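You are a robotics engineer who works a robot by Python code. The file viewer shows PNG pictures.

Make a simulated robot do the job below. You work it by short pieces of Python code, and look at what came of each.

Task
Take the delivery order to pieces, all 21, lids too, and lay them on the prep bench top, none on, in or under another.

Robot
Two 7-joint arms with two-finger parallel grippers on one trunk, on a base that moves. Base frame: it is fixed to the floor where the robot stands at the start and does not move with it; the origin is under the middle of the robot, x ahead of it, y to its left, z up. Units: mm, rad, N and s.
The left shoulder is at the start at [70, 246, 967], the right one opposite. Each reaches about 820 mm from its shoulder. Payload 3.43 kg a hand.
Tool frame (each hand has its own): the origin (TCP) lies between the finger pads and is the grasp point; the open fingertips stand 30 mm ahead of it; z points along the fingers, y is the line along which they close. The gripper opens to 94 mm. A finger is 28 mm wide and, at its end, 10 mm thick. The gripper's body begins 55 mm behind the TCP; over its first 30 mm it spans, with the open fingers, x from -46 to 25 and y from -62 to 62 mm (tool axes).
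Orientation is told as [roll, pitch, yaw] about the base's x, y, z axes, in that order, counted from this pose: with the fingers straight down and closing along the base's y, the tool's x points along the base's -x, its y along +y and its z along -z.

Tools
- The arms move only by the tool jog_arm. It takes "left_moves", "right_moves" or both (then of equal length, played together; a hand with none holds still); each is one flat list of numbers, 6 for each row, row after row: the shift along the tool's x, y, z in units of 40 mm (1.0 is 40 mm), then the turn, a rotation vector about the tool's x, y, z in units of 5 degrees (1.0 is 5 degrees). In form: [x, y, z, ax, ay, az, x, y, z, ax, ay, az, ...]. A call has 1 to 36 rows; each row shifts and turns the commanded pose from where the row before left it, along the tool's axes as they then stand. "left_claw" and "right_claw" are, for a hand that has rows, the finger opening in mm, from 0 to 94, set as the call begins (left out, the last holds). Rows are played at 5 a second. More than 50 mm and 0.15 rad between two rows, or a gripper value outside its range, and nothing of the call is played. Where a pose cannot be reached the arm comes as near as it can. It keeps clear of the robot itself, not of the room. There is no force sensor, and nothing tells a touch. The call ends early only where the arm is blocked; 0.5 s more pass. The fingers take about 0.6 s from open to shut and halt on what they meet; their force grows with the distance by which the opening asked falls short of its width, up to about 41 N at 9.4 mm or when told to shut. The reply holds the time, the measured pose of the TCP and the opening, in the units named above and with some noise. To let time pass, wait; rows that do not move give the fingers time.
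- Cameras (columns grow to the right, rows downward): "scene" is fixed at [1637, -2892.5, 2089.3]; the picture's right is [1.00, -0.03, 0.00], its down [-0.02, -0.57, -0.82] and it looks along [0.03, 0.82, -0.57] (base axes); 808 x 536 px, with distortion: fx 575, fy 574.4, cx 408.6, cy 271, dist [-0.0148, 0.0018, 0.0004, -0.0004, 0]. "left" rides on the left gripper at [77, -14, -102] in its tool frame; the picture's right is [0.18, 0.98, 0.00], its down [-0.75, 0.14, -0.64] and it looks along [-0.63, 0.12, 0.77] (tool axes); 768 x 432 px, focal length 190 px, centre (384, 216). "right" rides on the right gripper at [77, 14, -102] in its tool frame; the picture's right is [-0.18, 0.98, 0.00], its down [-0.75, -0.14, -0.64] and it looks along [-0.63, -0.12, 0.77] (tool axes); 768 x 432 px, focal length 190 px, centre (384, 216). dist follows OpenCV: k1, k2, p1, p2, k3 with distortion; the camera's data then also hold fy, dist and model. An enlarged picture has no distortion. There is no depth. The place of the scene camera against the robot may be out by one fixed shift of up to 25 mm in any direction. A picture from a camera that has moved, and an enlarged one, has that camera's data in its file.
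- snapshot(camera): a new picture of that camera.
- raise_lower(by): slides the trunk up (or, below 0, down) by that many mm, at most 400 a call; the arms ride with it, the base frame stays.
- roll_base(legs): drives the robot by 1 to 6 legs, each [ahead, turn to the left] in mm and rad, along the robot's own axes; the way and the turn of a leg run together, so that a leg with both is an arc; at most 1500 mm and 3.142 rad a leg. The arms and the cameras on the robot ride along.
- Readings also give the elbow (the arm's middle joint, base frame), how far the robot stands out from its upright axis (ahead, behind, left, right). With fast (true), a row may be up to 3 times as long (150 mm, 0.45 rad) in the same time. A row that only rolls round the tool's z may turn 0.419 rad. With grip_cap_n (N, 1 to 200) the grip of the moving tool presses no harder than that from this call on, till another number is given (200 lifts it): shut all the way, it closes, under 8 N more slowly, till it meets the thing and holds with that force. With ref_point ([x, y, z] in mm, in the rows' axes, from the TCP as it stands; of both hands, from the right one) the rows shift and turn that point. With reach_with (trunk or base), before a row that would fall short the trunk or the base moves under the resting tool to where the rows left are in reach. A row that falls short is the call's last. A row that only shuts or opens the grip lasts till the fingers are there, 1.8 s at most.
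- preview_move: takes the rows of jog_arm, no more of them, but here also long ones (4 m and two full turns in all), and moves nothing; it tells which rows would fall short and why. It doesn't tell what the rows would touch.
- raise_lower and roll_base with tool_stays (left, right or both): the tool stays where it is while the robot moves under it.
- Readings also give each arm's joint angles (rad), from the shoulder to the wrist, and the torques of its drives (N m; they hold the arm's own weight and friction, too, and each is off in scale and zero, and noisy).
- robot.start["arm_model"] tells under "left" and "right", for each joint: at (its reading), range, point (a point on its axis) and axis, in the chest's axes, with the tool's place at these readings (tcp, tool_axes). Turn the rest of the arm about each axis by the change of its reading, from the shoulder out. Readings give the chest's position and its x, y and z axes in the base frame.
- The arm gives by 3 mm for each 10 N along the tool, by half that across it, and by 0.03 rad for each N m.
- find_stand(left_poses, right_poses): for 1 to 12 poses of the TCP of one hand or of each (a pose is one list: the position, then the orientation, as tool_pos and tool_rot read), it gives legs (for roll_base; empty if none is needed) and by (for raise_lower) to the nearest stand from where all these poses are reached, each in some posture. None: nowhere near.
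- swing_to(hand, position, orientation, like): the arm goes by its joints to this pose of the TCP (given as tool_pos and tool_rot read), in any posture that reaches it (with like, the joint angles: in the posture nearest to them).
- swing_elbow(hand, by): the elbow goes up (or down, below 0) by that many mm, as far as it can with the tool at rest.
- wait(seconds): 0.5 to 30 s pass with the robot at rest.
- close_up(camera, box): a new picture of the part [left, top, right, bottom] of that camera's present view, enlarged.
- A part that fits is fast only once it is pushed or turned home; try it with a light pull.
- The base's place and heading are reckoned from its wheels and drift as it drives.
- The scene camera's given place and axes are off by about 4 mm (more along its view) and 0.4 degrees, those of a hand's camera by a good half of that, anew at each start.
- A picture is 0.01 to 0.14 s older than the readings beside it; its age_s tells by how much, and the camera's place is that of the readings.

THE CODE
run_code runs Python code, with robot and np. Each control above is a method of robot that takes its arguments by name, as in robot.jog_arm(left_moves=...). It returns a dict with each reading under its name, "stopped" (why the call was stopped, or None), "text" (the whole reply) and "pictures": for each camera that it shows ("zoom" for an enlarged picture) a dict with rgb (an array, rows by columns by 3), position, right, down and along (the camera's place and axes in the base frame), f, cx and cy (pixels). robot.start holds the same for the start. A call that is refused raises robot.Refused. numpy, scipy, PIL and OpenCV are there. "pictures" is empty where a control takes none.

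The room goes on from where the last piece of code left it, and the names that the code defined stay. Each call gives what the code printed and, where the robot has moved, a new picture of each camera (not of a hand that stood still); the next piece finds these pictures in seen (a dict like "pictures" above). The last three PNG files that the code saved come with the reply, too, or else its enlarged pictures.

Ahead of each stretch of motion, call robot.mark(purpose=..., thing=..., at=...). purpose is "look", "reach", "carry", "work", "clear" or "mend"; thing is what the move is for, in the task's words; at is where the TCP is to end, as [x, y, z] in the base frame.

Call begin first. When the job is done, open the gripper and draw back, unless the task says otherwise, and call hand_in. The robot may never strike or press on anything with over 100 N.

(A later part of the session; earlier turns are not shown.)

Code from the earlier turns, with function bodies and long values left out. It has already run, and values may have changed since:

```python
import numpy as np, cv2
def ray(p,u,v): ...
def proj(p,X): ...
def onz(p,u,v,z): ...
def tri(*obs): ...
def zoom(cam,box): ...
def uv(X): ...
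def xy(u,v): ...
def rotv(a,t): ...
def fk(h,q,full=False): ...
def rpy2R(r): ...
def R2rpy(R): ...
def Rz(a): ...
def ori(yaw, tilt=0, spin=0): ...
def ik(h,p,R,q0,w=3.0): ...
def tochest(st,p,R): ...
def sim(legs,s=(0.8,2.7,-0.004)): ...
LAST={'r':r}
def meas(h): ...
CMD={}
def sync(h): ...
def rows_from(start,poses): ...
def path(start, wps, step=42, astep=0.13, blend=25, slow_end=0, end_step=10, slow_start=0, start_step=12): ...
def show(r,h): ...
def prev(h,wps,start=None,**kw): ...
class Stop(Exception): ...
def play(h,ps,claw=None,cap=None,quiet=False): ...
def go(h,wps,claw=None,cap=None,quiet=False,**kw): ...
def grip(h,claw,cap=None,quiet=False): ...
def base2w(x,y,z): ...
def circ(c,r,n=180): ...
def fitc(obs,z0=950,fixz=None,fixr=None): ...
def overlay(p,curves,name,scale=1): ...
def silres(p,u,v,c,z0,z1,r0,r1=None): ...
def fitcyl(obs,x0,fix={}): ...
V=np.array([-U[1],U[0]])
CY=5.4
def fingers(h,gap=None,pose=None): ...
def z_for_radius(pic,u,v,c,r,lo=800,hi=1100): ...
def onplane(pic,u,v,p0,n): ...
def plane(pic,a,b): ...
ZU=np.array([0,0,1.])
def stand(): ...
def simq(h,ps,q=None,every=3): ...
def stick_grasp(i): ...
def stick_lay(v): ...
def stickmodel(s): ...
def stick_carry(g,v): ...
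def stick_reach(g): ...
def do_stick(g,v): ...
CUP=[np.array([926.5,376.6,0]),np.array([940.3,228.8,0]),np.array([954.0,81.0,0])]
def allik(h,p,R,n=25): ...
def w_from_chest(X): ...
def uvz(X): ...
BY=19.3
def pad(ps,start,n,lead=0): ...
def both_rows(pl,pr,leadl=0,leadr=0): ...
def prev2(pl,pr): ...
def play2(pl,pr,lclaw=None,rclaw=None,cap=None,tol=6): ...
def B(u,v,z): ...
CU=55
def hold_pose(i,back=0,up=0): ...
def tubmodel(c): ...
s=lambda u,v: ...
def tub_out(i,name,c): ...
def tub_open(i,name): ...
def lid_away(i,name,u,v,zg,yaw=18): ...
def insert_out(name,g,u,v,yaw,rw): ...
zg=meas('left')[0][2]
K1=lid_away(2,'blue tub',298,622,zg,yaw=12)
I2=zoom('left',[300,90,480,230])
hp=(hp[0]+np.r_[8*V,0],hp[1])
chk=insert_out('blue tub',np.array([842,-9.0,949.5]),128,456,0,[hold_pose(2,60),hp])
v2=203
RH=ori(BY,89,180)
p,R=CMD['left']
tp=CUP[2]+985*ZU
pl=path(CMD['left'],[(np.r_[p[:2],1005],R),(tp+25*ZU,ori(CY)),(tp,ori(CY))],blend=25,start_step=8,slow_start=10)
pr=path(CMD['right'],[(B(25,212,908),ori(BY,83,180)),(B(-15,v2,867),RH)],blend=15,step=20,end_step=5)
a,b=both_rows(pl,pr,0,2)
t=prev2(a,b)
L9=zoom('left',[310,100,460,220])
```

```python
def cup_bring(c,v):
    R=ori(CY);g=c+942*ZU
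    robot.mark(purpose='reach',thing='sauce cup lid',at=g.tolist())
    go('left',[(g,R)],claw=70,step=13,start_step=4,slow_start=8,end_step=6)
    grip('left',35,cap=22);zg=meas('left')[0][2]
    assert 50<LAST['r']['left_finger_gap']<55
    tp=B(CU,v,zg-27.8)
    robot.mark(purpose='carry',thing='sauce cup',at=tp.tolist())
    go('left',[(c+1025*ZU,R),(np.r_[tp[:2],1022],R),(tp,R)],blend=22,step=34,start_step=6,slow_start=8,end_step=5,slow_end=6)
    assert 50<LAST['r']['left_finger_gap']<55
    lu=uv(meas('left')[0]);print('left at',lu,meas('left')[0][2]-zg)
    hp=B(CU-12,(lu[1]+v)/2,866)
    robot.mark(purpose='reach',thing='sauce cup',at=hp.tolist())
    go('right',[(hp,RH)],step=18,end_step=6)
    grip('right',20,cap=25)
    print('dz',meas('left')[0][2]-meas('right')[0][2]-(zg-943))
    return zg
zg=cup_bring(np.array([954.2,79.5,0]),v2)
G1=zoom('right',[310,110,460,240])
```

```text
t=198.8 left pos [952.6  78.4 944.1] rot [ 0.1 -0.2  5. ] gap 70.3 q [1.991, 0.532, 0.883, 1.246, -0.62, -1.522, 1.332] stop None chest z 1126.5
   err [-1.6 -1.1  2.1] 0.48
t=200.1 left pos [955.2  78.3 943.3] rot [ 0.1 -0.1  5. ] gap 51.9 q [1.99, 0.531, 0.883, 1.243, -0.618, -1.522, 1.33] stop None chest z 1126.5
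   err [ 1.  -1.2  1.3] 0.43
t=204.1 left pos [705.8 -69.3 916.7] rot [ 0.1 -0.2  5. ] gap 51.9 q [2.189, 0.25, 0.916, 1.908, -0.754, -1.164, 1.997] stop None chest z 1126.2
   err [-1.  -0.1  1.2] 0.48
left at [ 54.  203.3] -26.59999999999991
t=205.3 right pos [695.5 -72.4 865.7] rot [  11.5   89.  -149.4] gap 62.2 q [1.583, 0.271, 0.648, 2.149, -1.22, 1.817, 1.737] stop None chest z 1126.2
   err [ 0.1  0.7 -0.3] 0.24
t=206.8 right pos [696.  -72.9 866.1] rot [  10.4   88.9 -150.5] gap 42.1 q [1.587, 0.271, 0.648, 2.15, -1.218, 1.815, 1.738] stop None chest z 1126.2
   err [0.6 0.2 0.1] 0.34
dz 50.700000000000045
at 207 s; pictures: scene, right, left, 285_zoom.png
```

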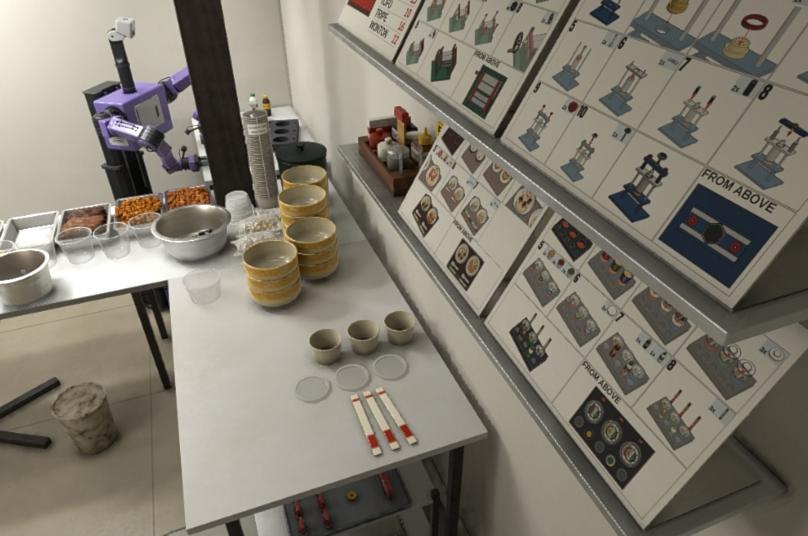

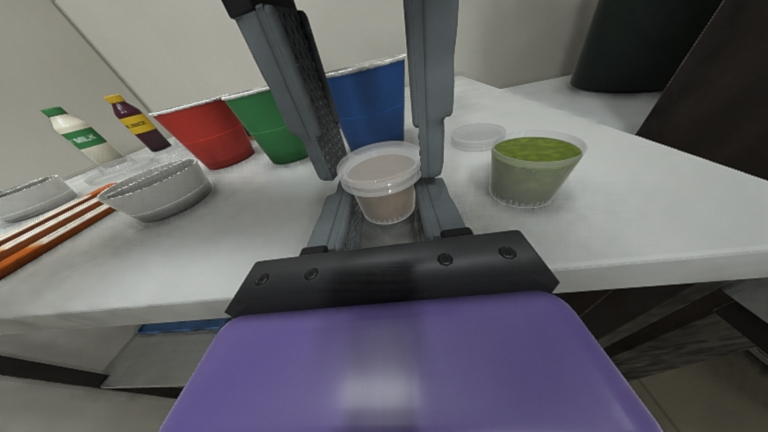

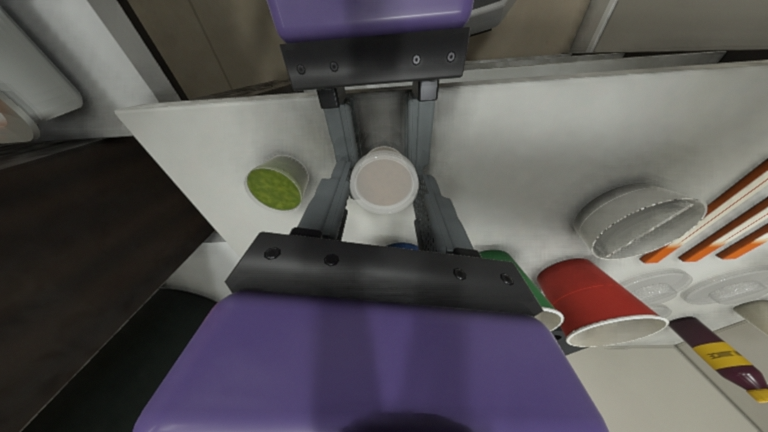

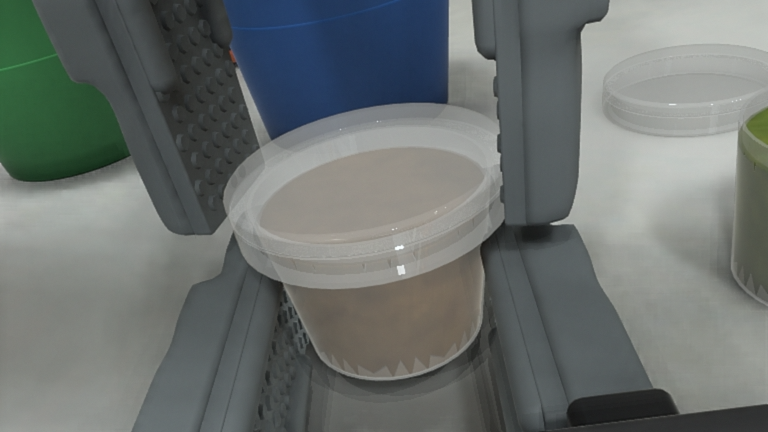

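```python
def cup_open(zg,u,v,yaw,ztop=988):
    assert 39<LAST['r']['right_finger_gap']<46
    p,R=CMD['left']
    robot.mark(purpose='work',thing='sauce cup lid',at=(p+12*ZU).tolist())
    g0=LAST['r']['right_finger_gap']
    go('left',[(p+12*ZU,R)],step=3,start_step=3,end_step=3)
    pic=zoom('right',[310,110,460,240])
    assert abs(LAST['r']['right_finger_gap']-g0)<0.8
    lp=B(u,v,zg-59.3);Rl=ori(yaw)
    robot.mark(purpose='carry',thing='sauce cup lid',at=lp.tolist())
    pl=path(CMD['left'],[(np.r_[p[:2],ztop],R),(np.r_[lp[:2],ztop],Rl),(lp,Rl)],blend=22,step=34,end_step=5,slow_end=6)
    pr=path(CMD['right'],[(CMD['right'][0]-1.5*ZU,RH)],step=1,start_step=1,end_step=1)
    a,b=both_rows(pl,pr,0,2);t=prev2(a,b);print(t);assert t[0].startswith('every')
    play2(a,b)
    robot.mark(purpose='clear',thing='sauce cup and its lid',at=(lp+90*ZU).tolist())
    play2([CMD['left']],[CMD['right']],lclaw=68,rclaw=60)
    return pic
pic=cup_open(zg,238,95,0);overlay(pic,[],'a.png')
```

```text
t=208.0 left pos [706.8 -69.5 928.9] rot [ 0.1 -0.2  5. ] gap 51.9 q [2.213, 0.257, 0.925, 1.906, -0.719, -1.189, 1.988] stop None chest z 1126.2
   err [-0.  -0.3  1.4] 0.48
('every row is in reach', 14)
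t=211.2 left uvz [239.5  95.1 888. ] err [1.4 0.6 4. ] 0.21 gap 51.9 q [1.76, 0.0, 0.93, 0.82, -0.54, -1.5, 1.38]
t=211.2 right uvz [ 43.2 203.7 864.8] err [0.1 0.6 0.3] 0.27 gap 41.7 q [1.59, 0.27, 0.65, 2.15, -1.22, 1.81, 1.74]
t=211.8 left uvz [239.6  95.2 887.7] err [1.5 0.7 3.7] 0.21 gap 68.3 q [1.76, 0.0, 0.93, 0.82, -0.54, -1.5, 1.38]
t=211.8 right uvz [ 43.2 203.3 864.9] err [0.2 0.3 0.4] 0.15 gap 59.9 q [1.59, 0.28, 0.65, 2.15, -1.22, 1.81, 1.74]
at 212 s; pictures: scene, right, left, a.png
```

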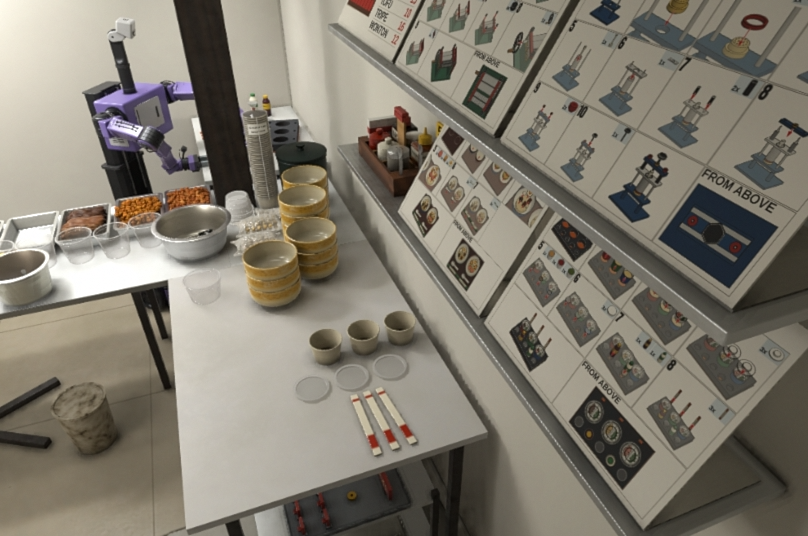

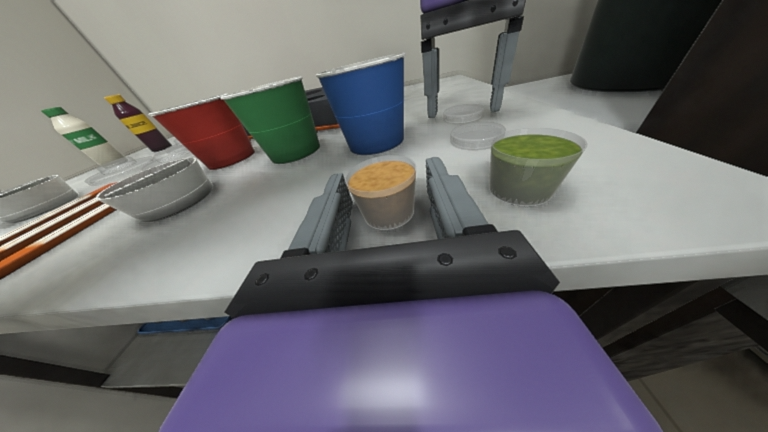

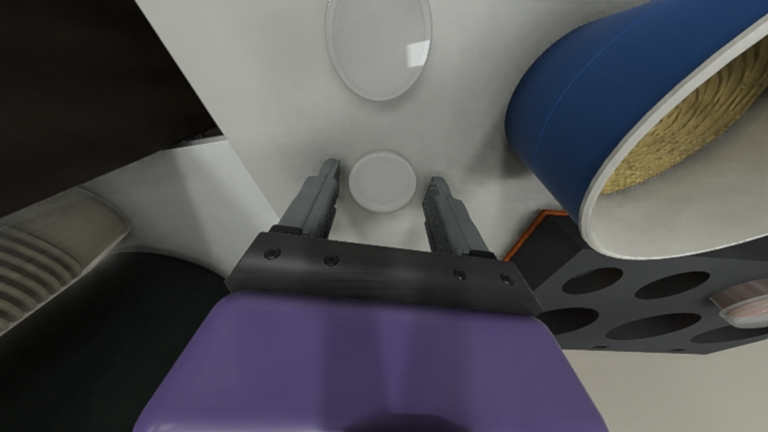

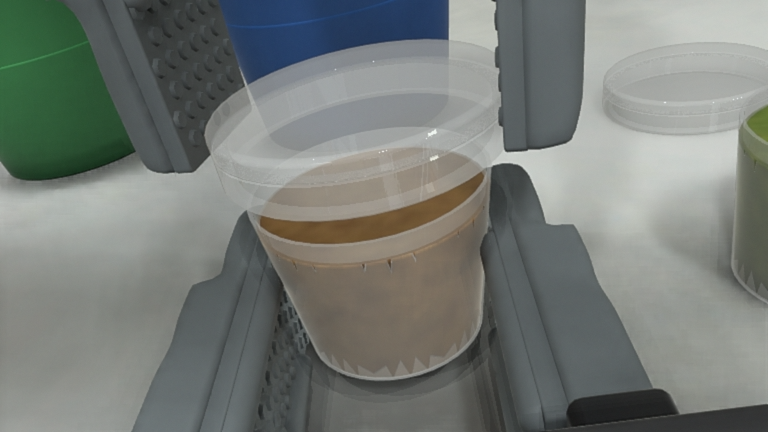

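```python
v3=285
p,R=CMD['left'];tp=CUP[1]+[0,-1,985]
robot.mark(purpose='reach',thing='sauce cup lid',at=(CUP[1]+943*ZU).tolist())
pl=path(CMD['left'],[(np.r_[p[:2],1000],R),(tp+15*ZU,ori(CY)),(tp,ori(CY))],blend=20,start_step=8,slow_start=10)
pr=path(CMD['right'],[(B(-15,v2,869),RH),(B(-15,v3,867.5),RH)],blend=10,step=18,start_step=6,end_step=5)
a,b=both_rows(pl,pr,0,1);t=prev2(a,b);print(t);assert t[0].startswith('every')
play2(a,b)
L9=zoom('left',[310,100,460,220]);overlay(L9,[circ(CUP[1]+z*ZU,26.3) for z in(912,920.5)]+fingers('left'),'a.png',1.5)
```

```text
('every row is in reach', 14)
t=215.2 left uvz [373.  405.6 985.5] err [-0.3 -0.7  0.5] 0.35 gap 68.3 q [2.18, 0.94, 0.84, 1.46, -0.68, -1.69, 1.25]
t=215.2 right uvz [-14.8 285.7 867.4] err [-0.   0.7 -0.1] 0.17 gap 59.9 q [1.34, 0.18, 0.74, 2.24, -1.43, 2.11, 1.32]
at 215 s; pictures: scene, right, left, a.png
```

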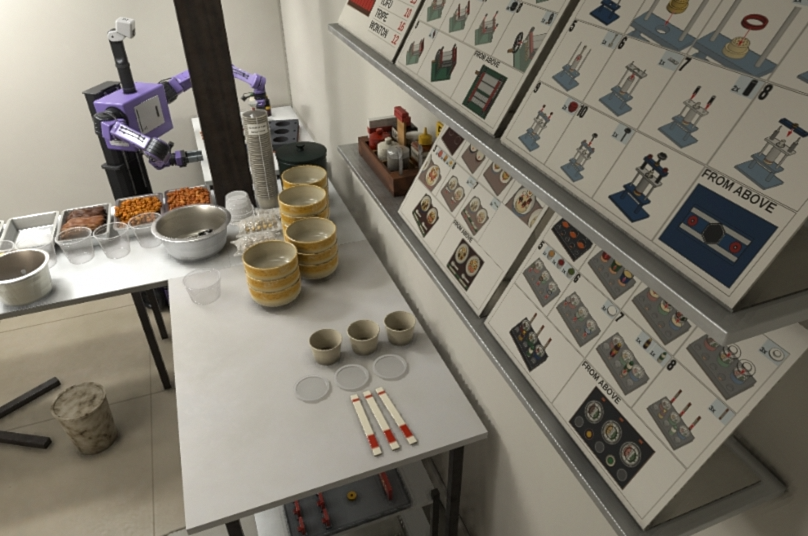

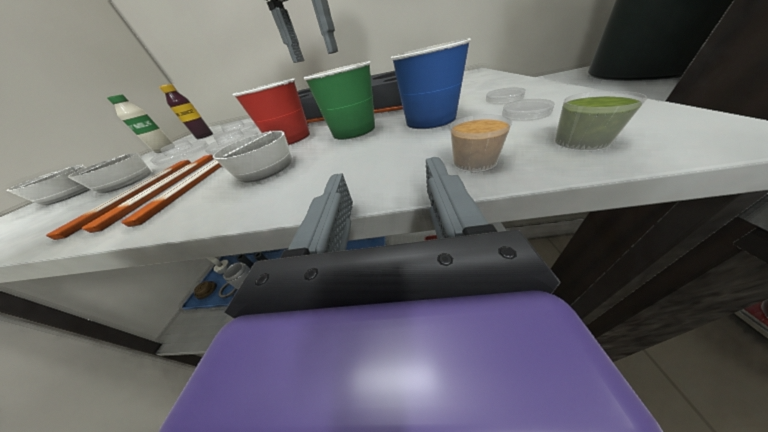

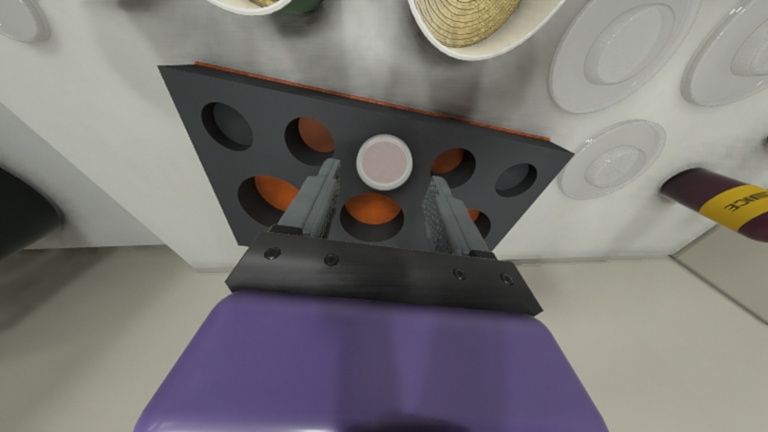

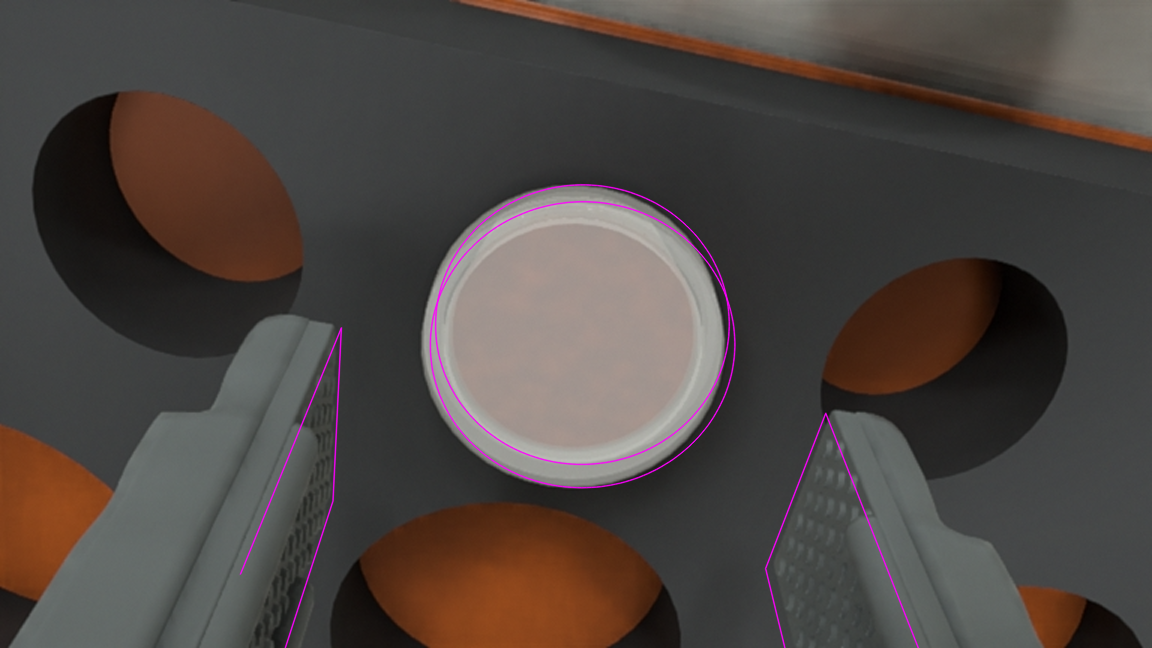

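```python
c=np.array([940.3,227.8,0]);R=ori(CY);t=prev('left',[(c+942*ZU,R),(c+1025*ZU,R),(B(CU,v3,1022),R),(B(CU,v3,915),R)]);print(t);assert t[0].startswith('every')
t=prev('right',[(B(CU-12,v3,866),RH)]);print(t);assert t[0].startswith('every')
zg=cup_bring(c,v3)
G1=zoom('right',[310,110,460,240])
```

```text
('every row is in reach', 16)
('every row is in reach', 3)
t=217.0 left pos [939.7 228.  942.4] rot [-0.3 -0.1  5.2] gap 70.4 q [2.117, 0.941, 0.817, 1.471, -0.754, -1.571, 1.21] stop None chest z 1126.6
   err [-0.6  0.2  0.4] 0.35
t=218.1 left pos [940.  227.7 942.4] rot [-0.3  0.   5.2] gap 52.3 q [2.117, 0.937, 0.815, 1.47, -0.752, -1.569, 1.208] stop None chest z 1126.6
   err [-0.3 -0.1  0.4] 0.34
t=222.6 left pos [681.4   9.3 916.2] rot [-0.3 -0.1  5.2] gap 52.3 q [2.244, 0.522, 0.878, 2.203, -0.908, -1.182, 2.08] stop None chest z 1126.8
   err [1.7 1.1 1.6] 0.35
left at [ 57.  285.5] -26.199999999999932
t=223.9 right pos [666.1   4.  865.8] rot [   2.8   88.8 -158.3] gap 59.9 q [1.4, 0.127, 0.806, 2.101, -1.218, 1.934, 1.485] stop None chest z 1126.8
   err [-2.2 -0.4 -0.2] 0.36
t=225.3 right pos [666.6   3.6 865.6] rot [  -3.3   88.9 -164.2] gap 41.7 q [1.401, 0.129, 0.806, 2.101, -1.215, 1.929, 1.492] stop None chest z 1126.8
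   err [-1.7 -0.8 -0.4] 0.16
dz 51.200000000000045
at 225 s; pictures: scene, right, left, 304_zoom.png
```

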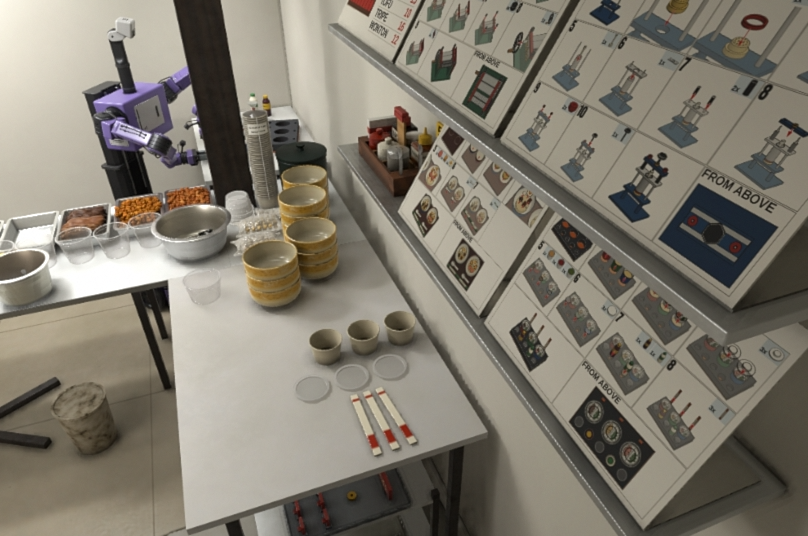

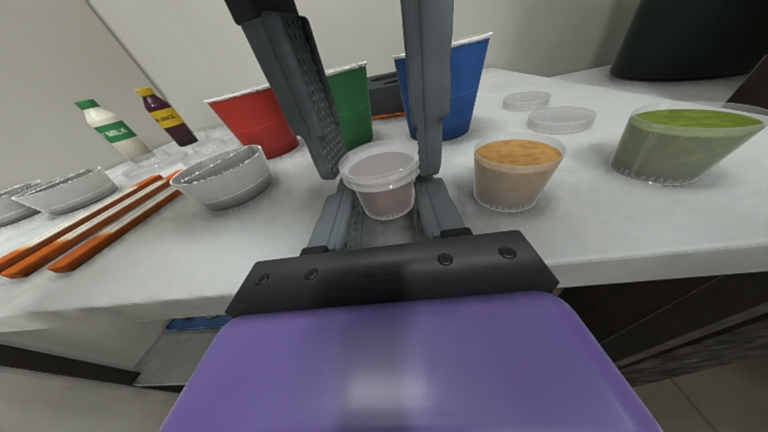

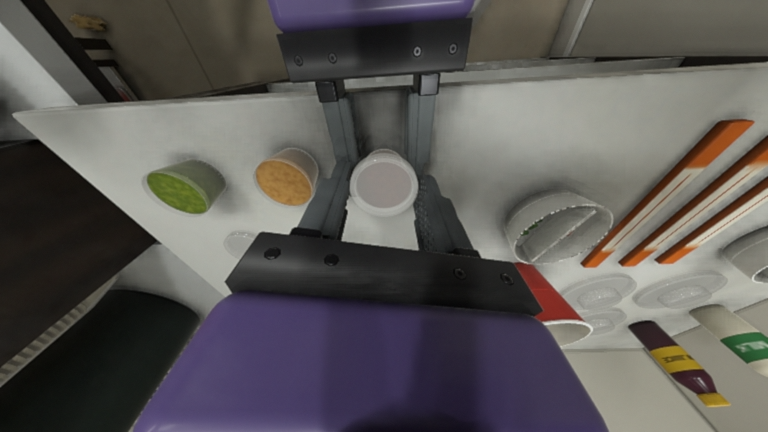

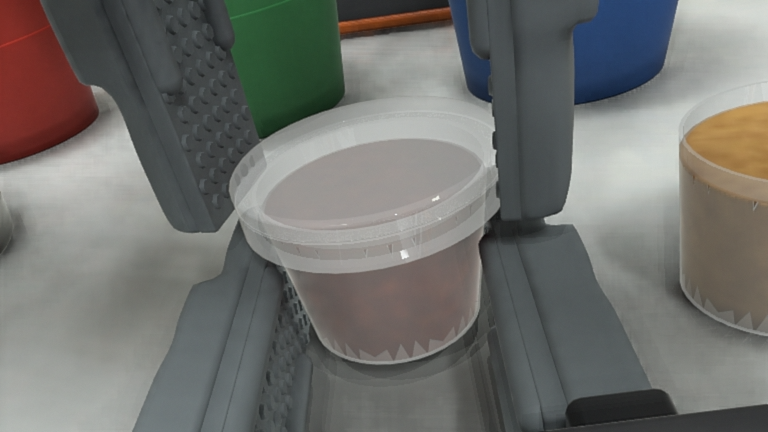

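```python
pic=cup_open(zg-1.0,302,152,8,ztop=995);overlay(pic,[],'a.png')
```

```text
t=226.4 left pos [680.6   9.  927.2] rot [-0.2  0.1  5.3] gap 52.3 q [2.257, 0.538, 0.895, 2.204, -0.878, -1.215, 2.08] stop None chest z 1127.7
   err [0.9 0.8 0.6] 0.27
('every row is in reach', 16)
t=230.2 left uvz [303.2 151.9 885.1] err [1.1 0.3 3. ] 0.24 gap 52.3 q [1.74, 0.18, 0.96, 0.86, -0.61, -1.5, 1.4]
t=230.2 right uvz [ 42.1 286.1 864.8] err [-1.1  0.5  0.3] 0.44 gap 41.7 q [1.39, 0.13, 0.8, 2.09, -1.23, 1.94, 1.49]
t=230.7 left uvz [302.7 151.8 885.2] err [0.7 0.  3.1] 0.24 gap 68.3 q [1.74, 0.18, 0.96, 0.86, -0.61, -1.5, 1.41]
t=230.7 right uvz [ 40.4 285.8 866. ] err [-2.6 -0.3  1.5] 0.46 gap 60.2 q [1.39, 0.12, 0.8, 2.09, -1.23, 1.94, 1.49]
at 231 s; pictures: scene, right, left, a.png
```

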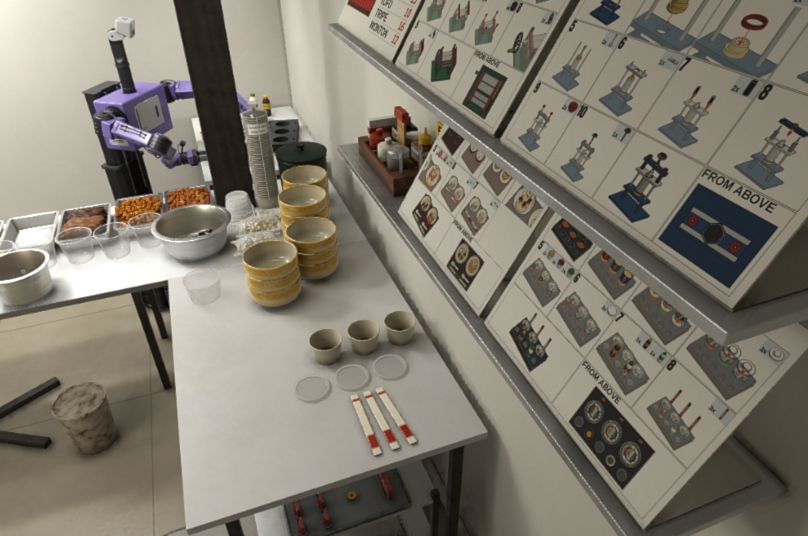

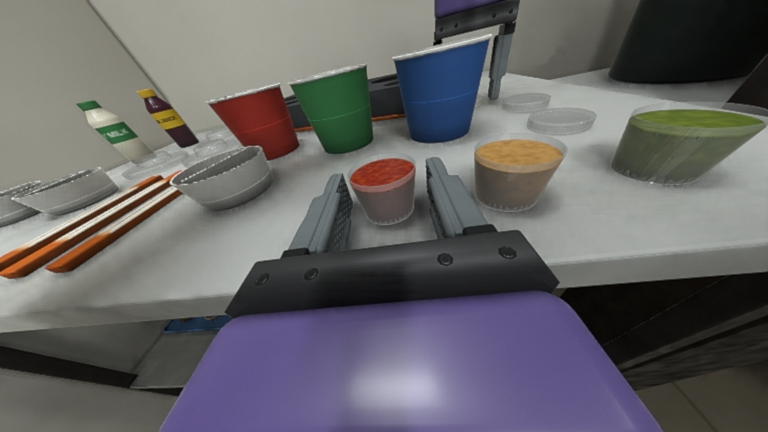

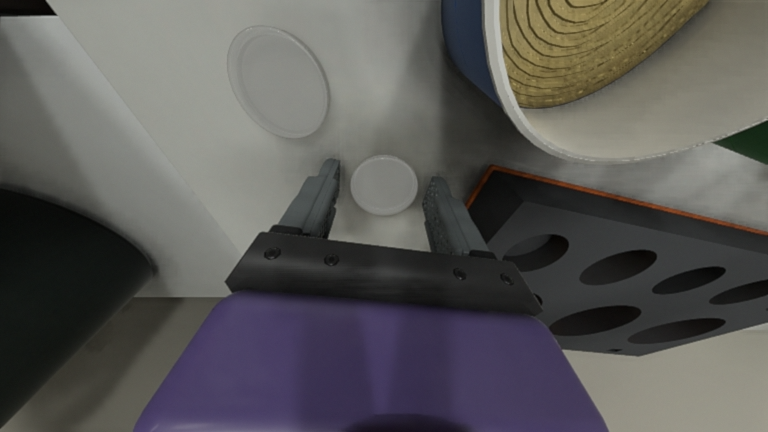

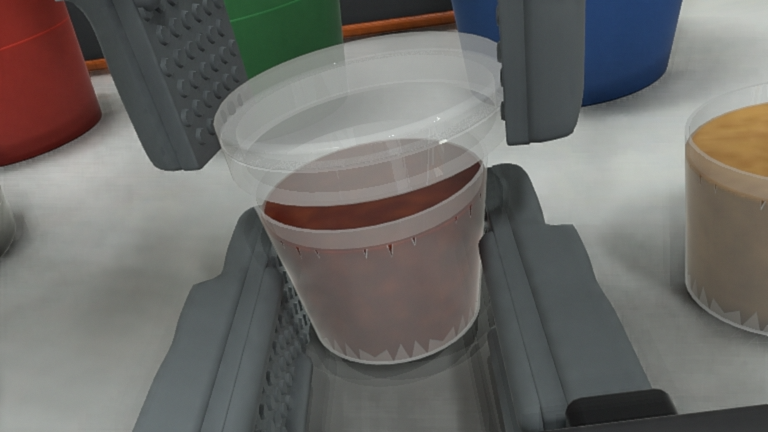

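```python
p,R=CMD['left'];le=B(270,480,1190)
pl=path(CMD['left'],[(np.r_[p[:2],1020],R),(le,ori(15))],blend=40,start_step=8,slow_start=10)
pr=path(CMD['right'],[(B(-12,v3,872),RH),(B(-5,265,925),ori(BY,75,180)),(B(5,230,985),ori(BY,55,180))],blend=12,step=22,start_step=6)
a,b=both_rows(pl,pr,0,0);t=prev2(a,b);print(t);assert t[0].startswith('every')
robot.mark(purpose='clear',thing='delivery order',at=le.tolist())
play2(a[:5],b[:5])
play2(a[5:],b[5:],lclaw=94,rclaw=94)
F1=zoom('left',[110,0,420,230]);F2=zoom('left',[380,0,720,230]);F3=zoom('scene',[185,85,320,185])
```

```text
('right hand would fall short: row 7, 8, 9 (row 7: joint 4 at its end (1 is at the shoulder); short by 23.0 mm and 0.105 rad; the last pose is in reach with the trunk moved by 100.0 mm; with reach_with the robot looks for a place from which the rows are in reach)', 15)
Traceback (most recent call last):
  File "code76", line 5, in <module>
    a,b=both_rows(pl,pr,0,0);t=prev2(a,b);print(t);assert t[0].startswith('every')
                                                          ~~~~~~~~~~~~~~~^^^^^^^^^
AssertionError
at 231 s; pictures: scene
```

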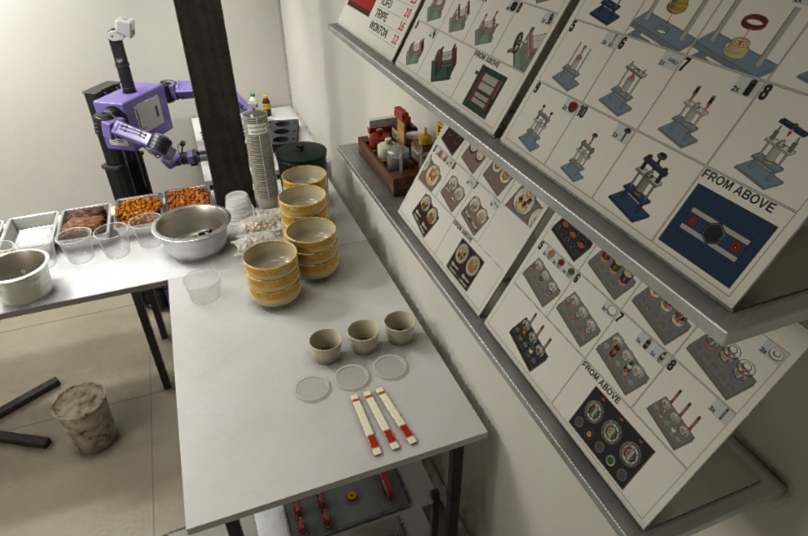

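```python
pr=path(CMD['right'],[(B(-8,v3,874),RH),(B(15,280,935),ori(BY,80,180)),(B(70,260,1040),ori(BY,55,180))],blend=12,step=24,start_step=6)
a,b=both_rows(pl,pr,0,0);t=prev2(a,b);print(t);assert t[0].startswith('every')
print([uvz(x[0]).round().tolist() for x in b[:6]],[x[0][2].round() for x in a[:6]])
robot.mark(purpose='clear',thing='delivery order',at=le.tolist())
play2(a[:5],b[:5],tol=8)
play2(a[5:],b[5:],lclaw=94,rclaw=94)
F1=zoom('left',[110,0,420,230]);F2=zoom('left',[380,0,720,230]);F3=zoom('scene',[185,85,320,185])
```

```text
('every row is in reach', 15)
[[30.0, 285.0, 867.0], [7.0, 285.0, 871.0], [-5.0, 284.0, 881.0], [3.0, 283.0, 903.0], [11.0, 281.0, 924.0], [20.0, 278.0, 945.0]] [np.float64(890.0), np.float64(902.0), np.float64(930.0), np.float64(970.0), np.float64(1008.0), np.float64(1035.0)]
t=232.3 left uvz [ 301.3  159.5 1010.8] err [-0.8  1.8  2.7] 0.29 gap 68.3 q [1.96, 0.22, 1.0, 0.9, -0.44, -1.75, 1.5]
t=232.3 right uvz [ 10.4 282.4 926. ] err [-0.9  1.3  1.9] 0.32 gap 59.5 q [1.54, 0.24, 0.91, 2.39, -1.01, 1.93, 1.36]
t=234.9 left uvz [ 270.3  481.4 1189.7] err [-0.2  1.4 -0.3] 0.37 gap 94.0 q [2.81, 1.1, 0.79, 1.7, -0.13, -2.42, 1.94]
t=234.9 right uvz [  68.4  259.5 1041.1] err [-1.3 -1.   1.1] 0.48 gap 93.8 q [1.76, 0.43, 1.52, 2.32, 0.32, 1.48, 1.04]
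at 235 s; pictures: scene, right, left, 317_zoom.png, 318_zoom.png, 319_zoom.png
```

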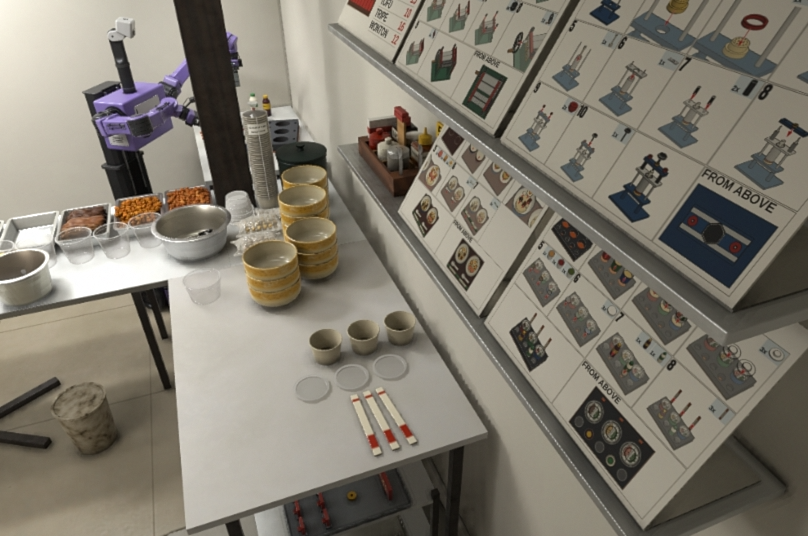

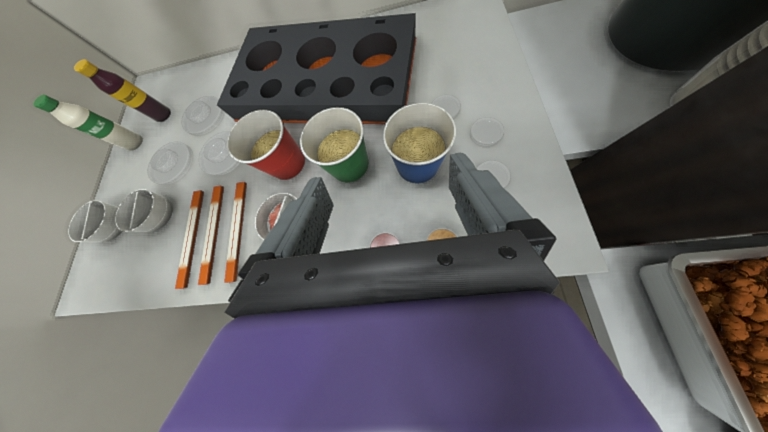

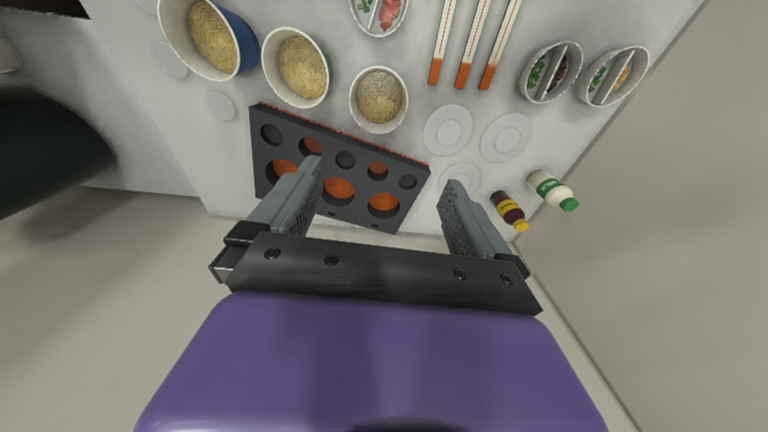

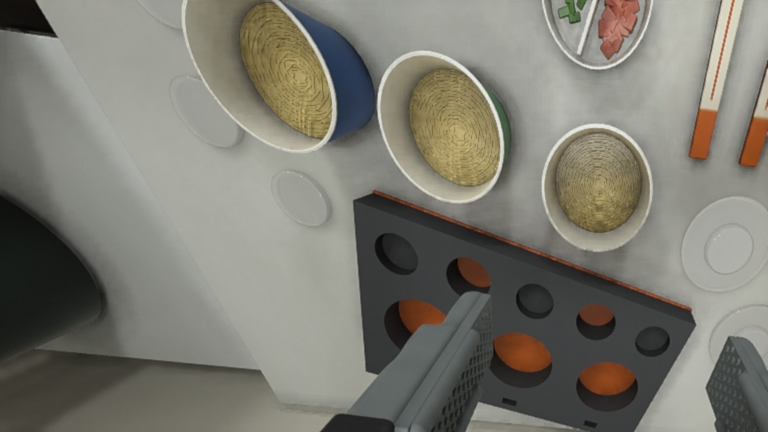

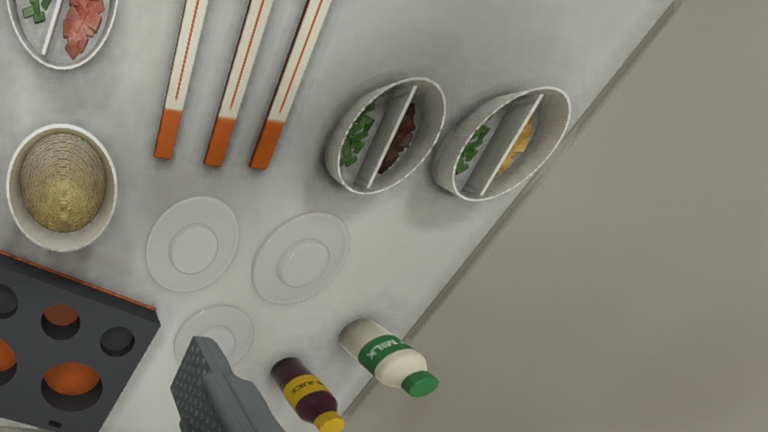

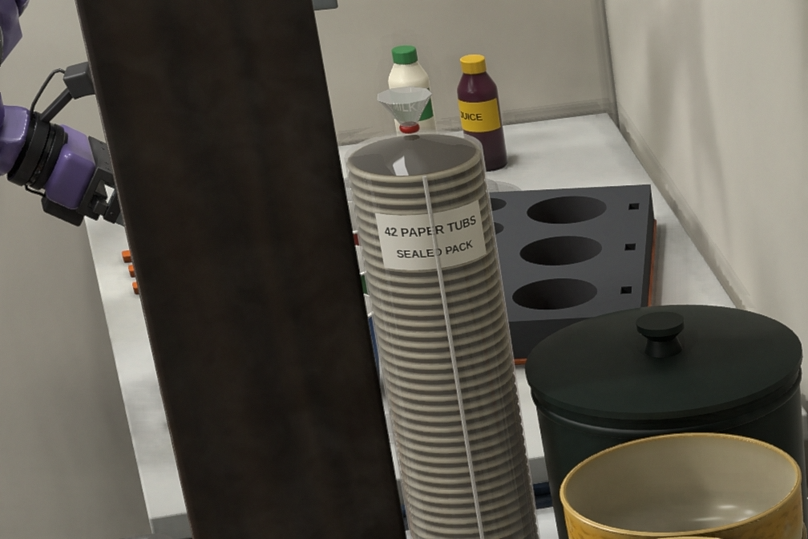

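```python
Z=zoom('right',[340,205,490,270])
overlay(Z,[circ(B(56,285.5,888),24),circ(B(54,203.3,888),24)],'a.png')
Z2_=zoom('right',[30,0,560,300]);overlay(Z2_,[],'b.png',1.5)
```

```text
at 235 s; pictures: a.png, b.png
```

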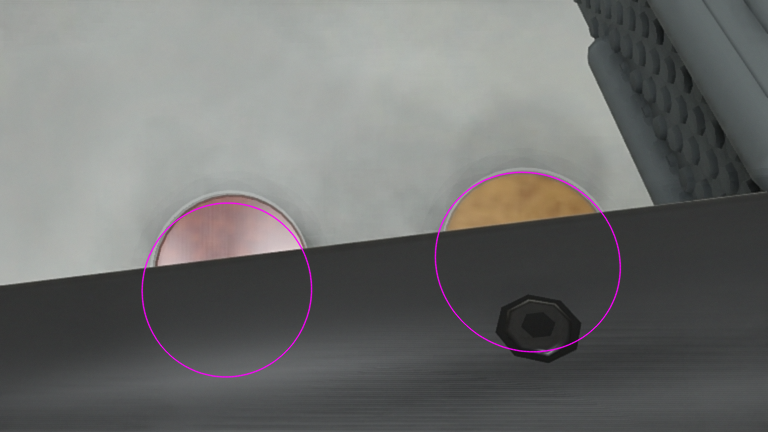

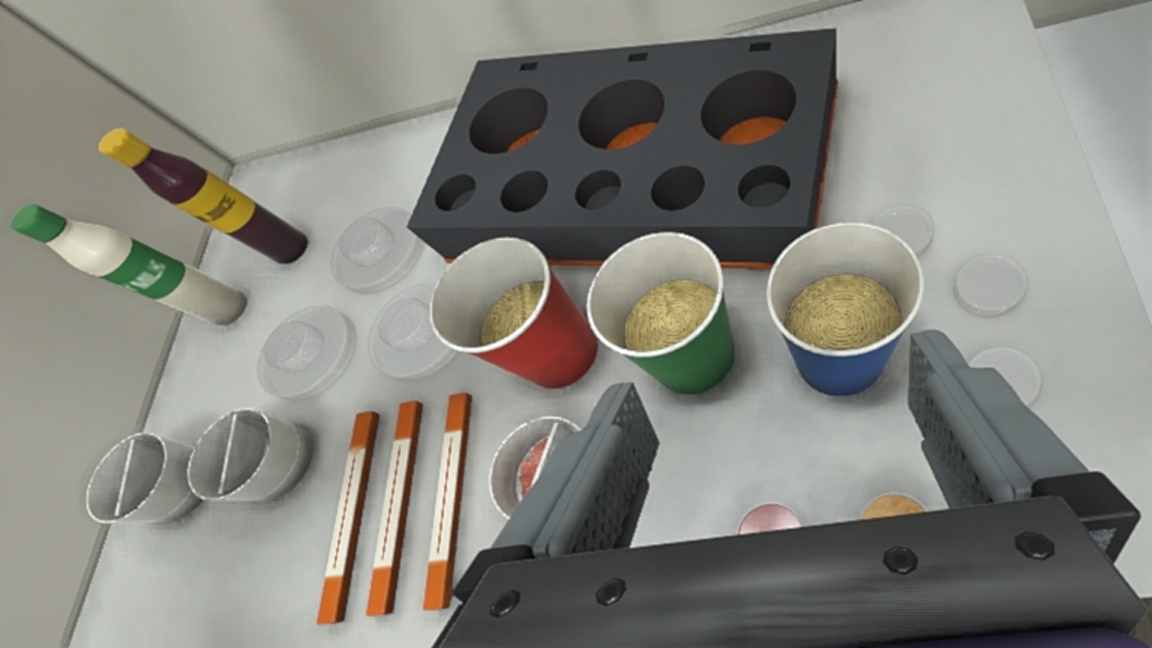

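Request:
hand_in()

```text
Handed in.
```

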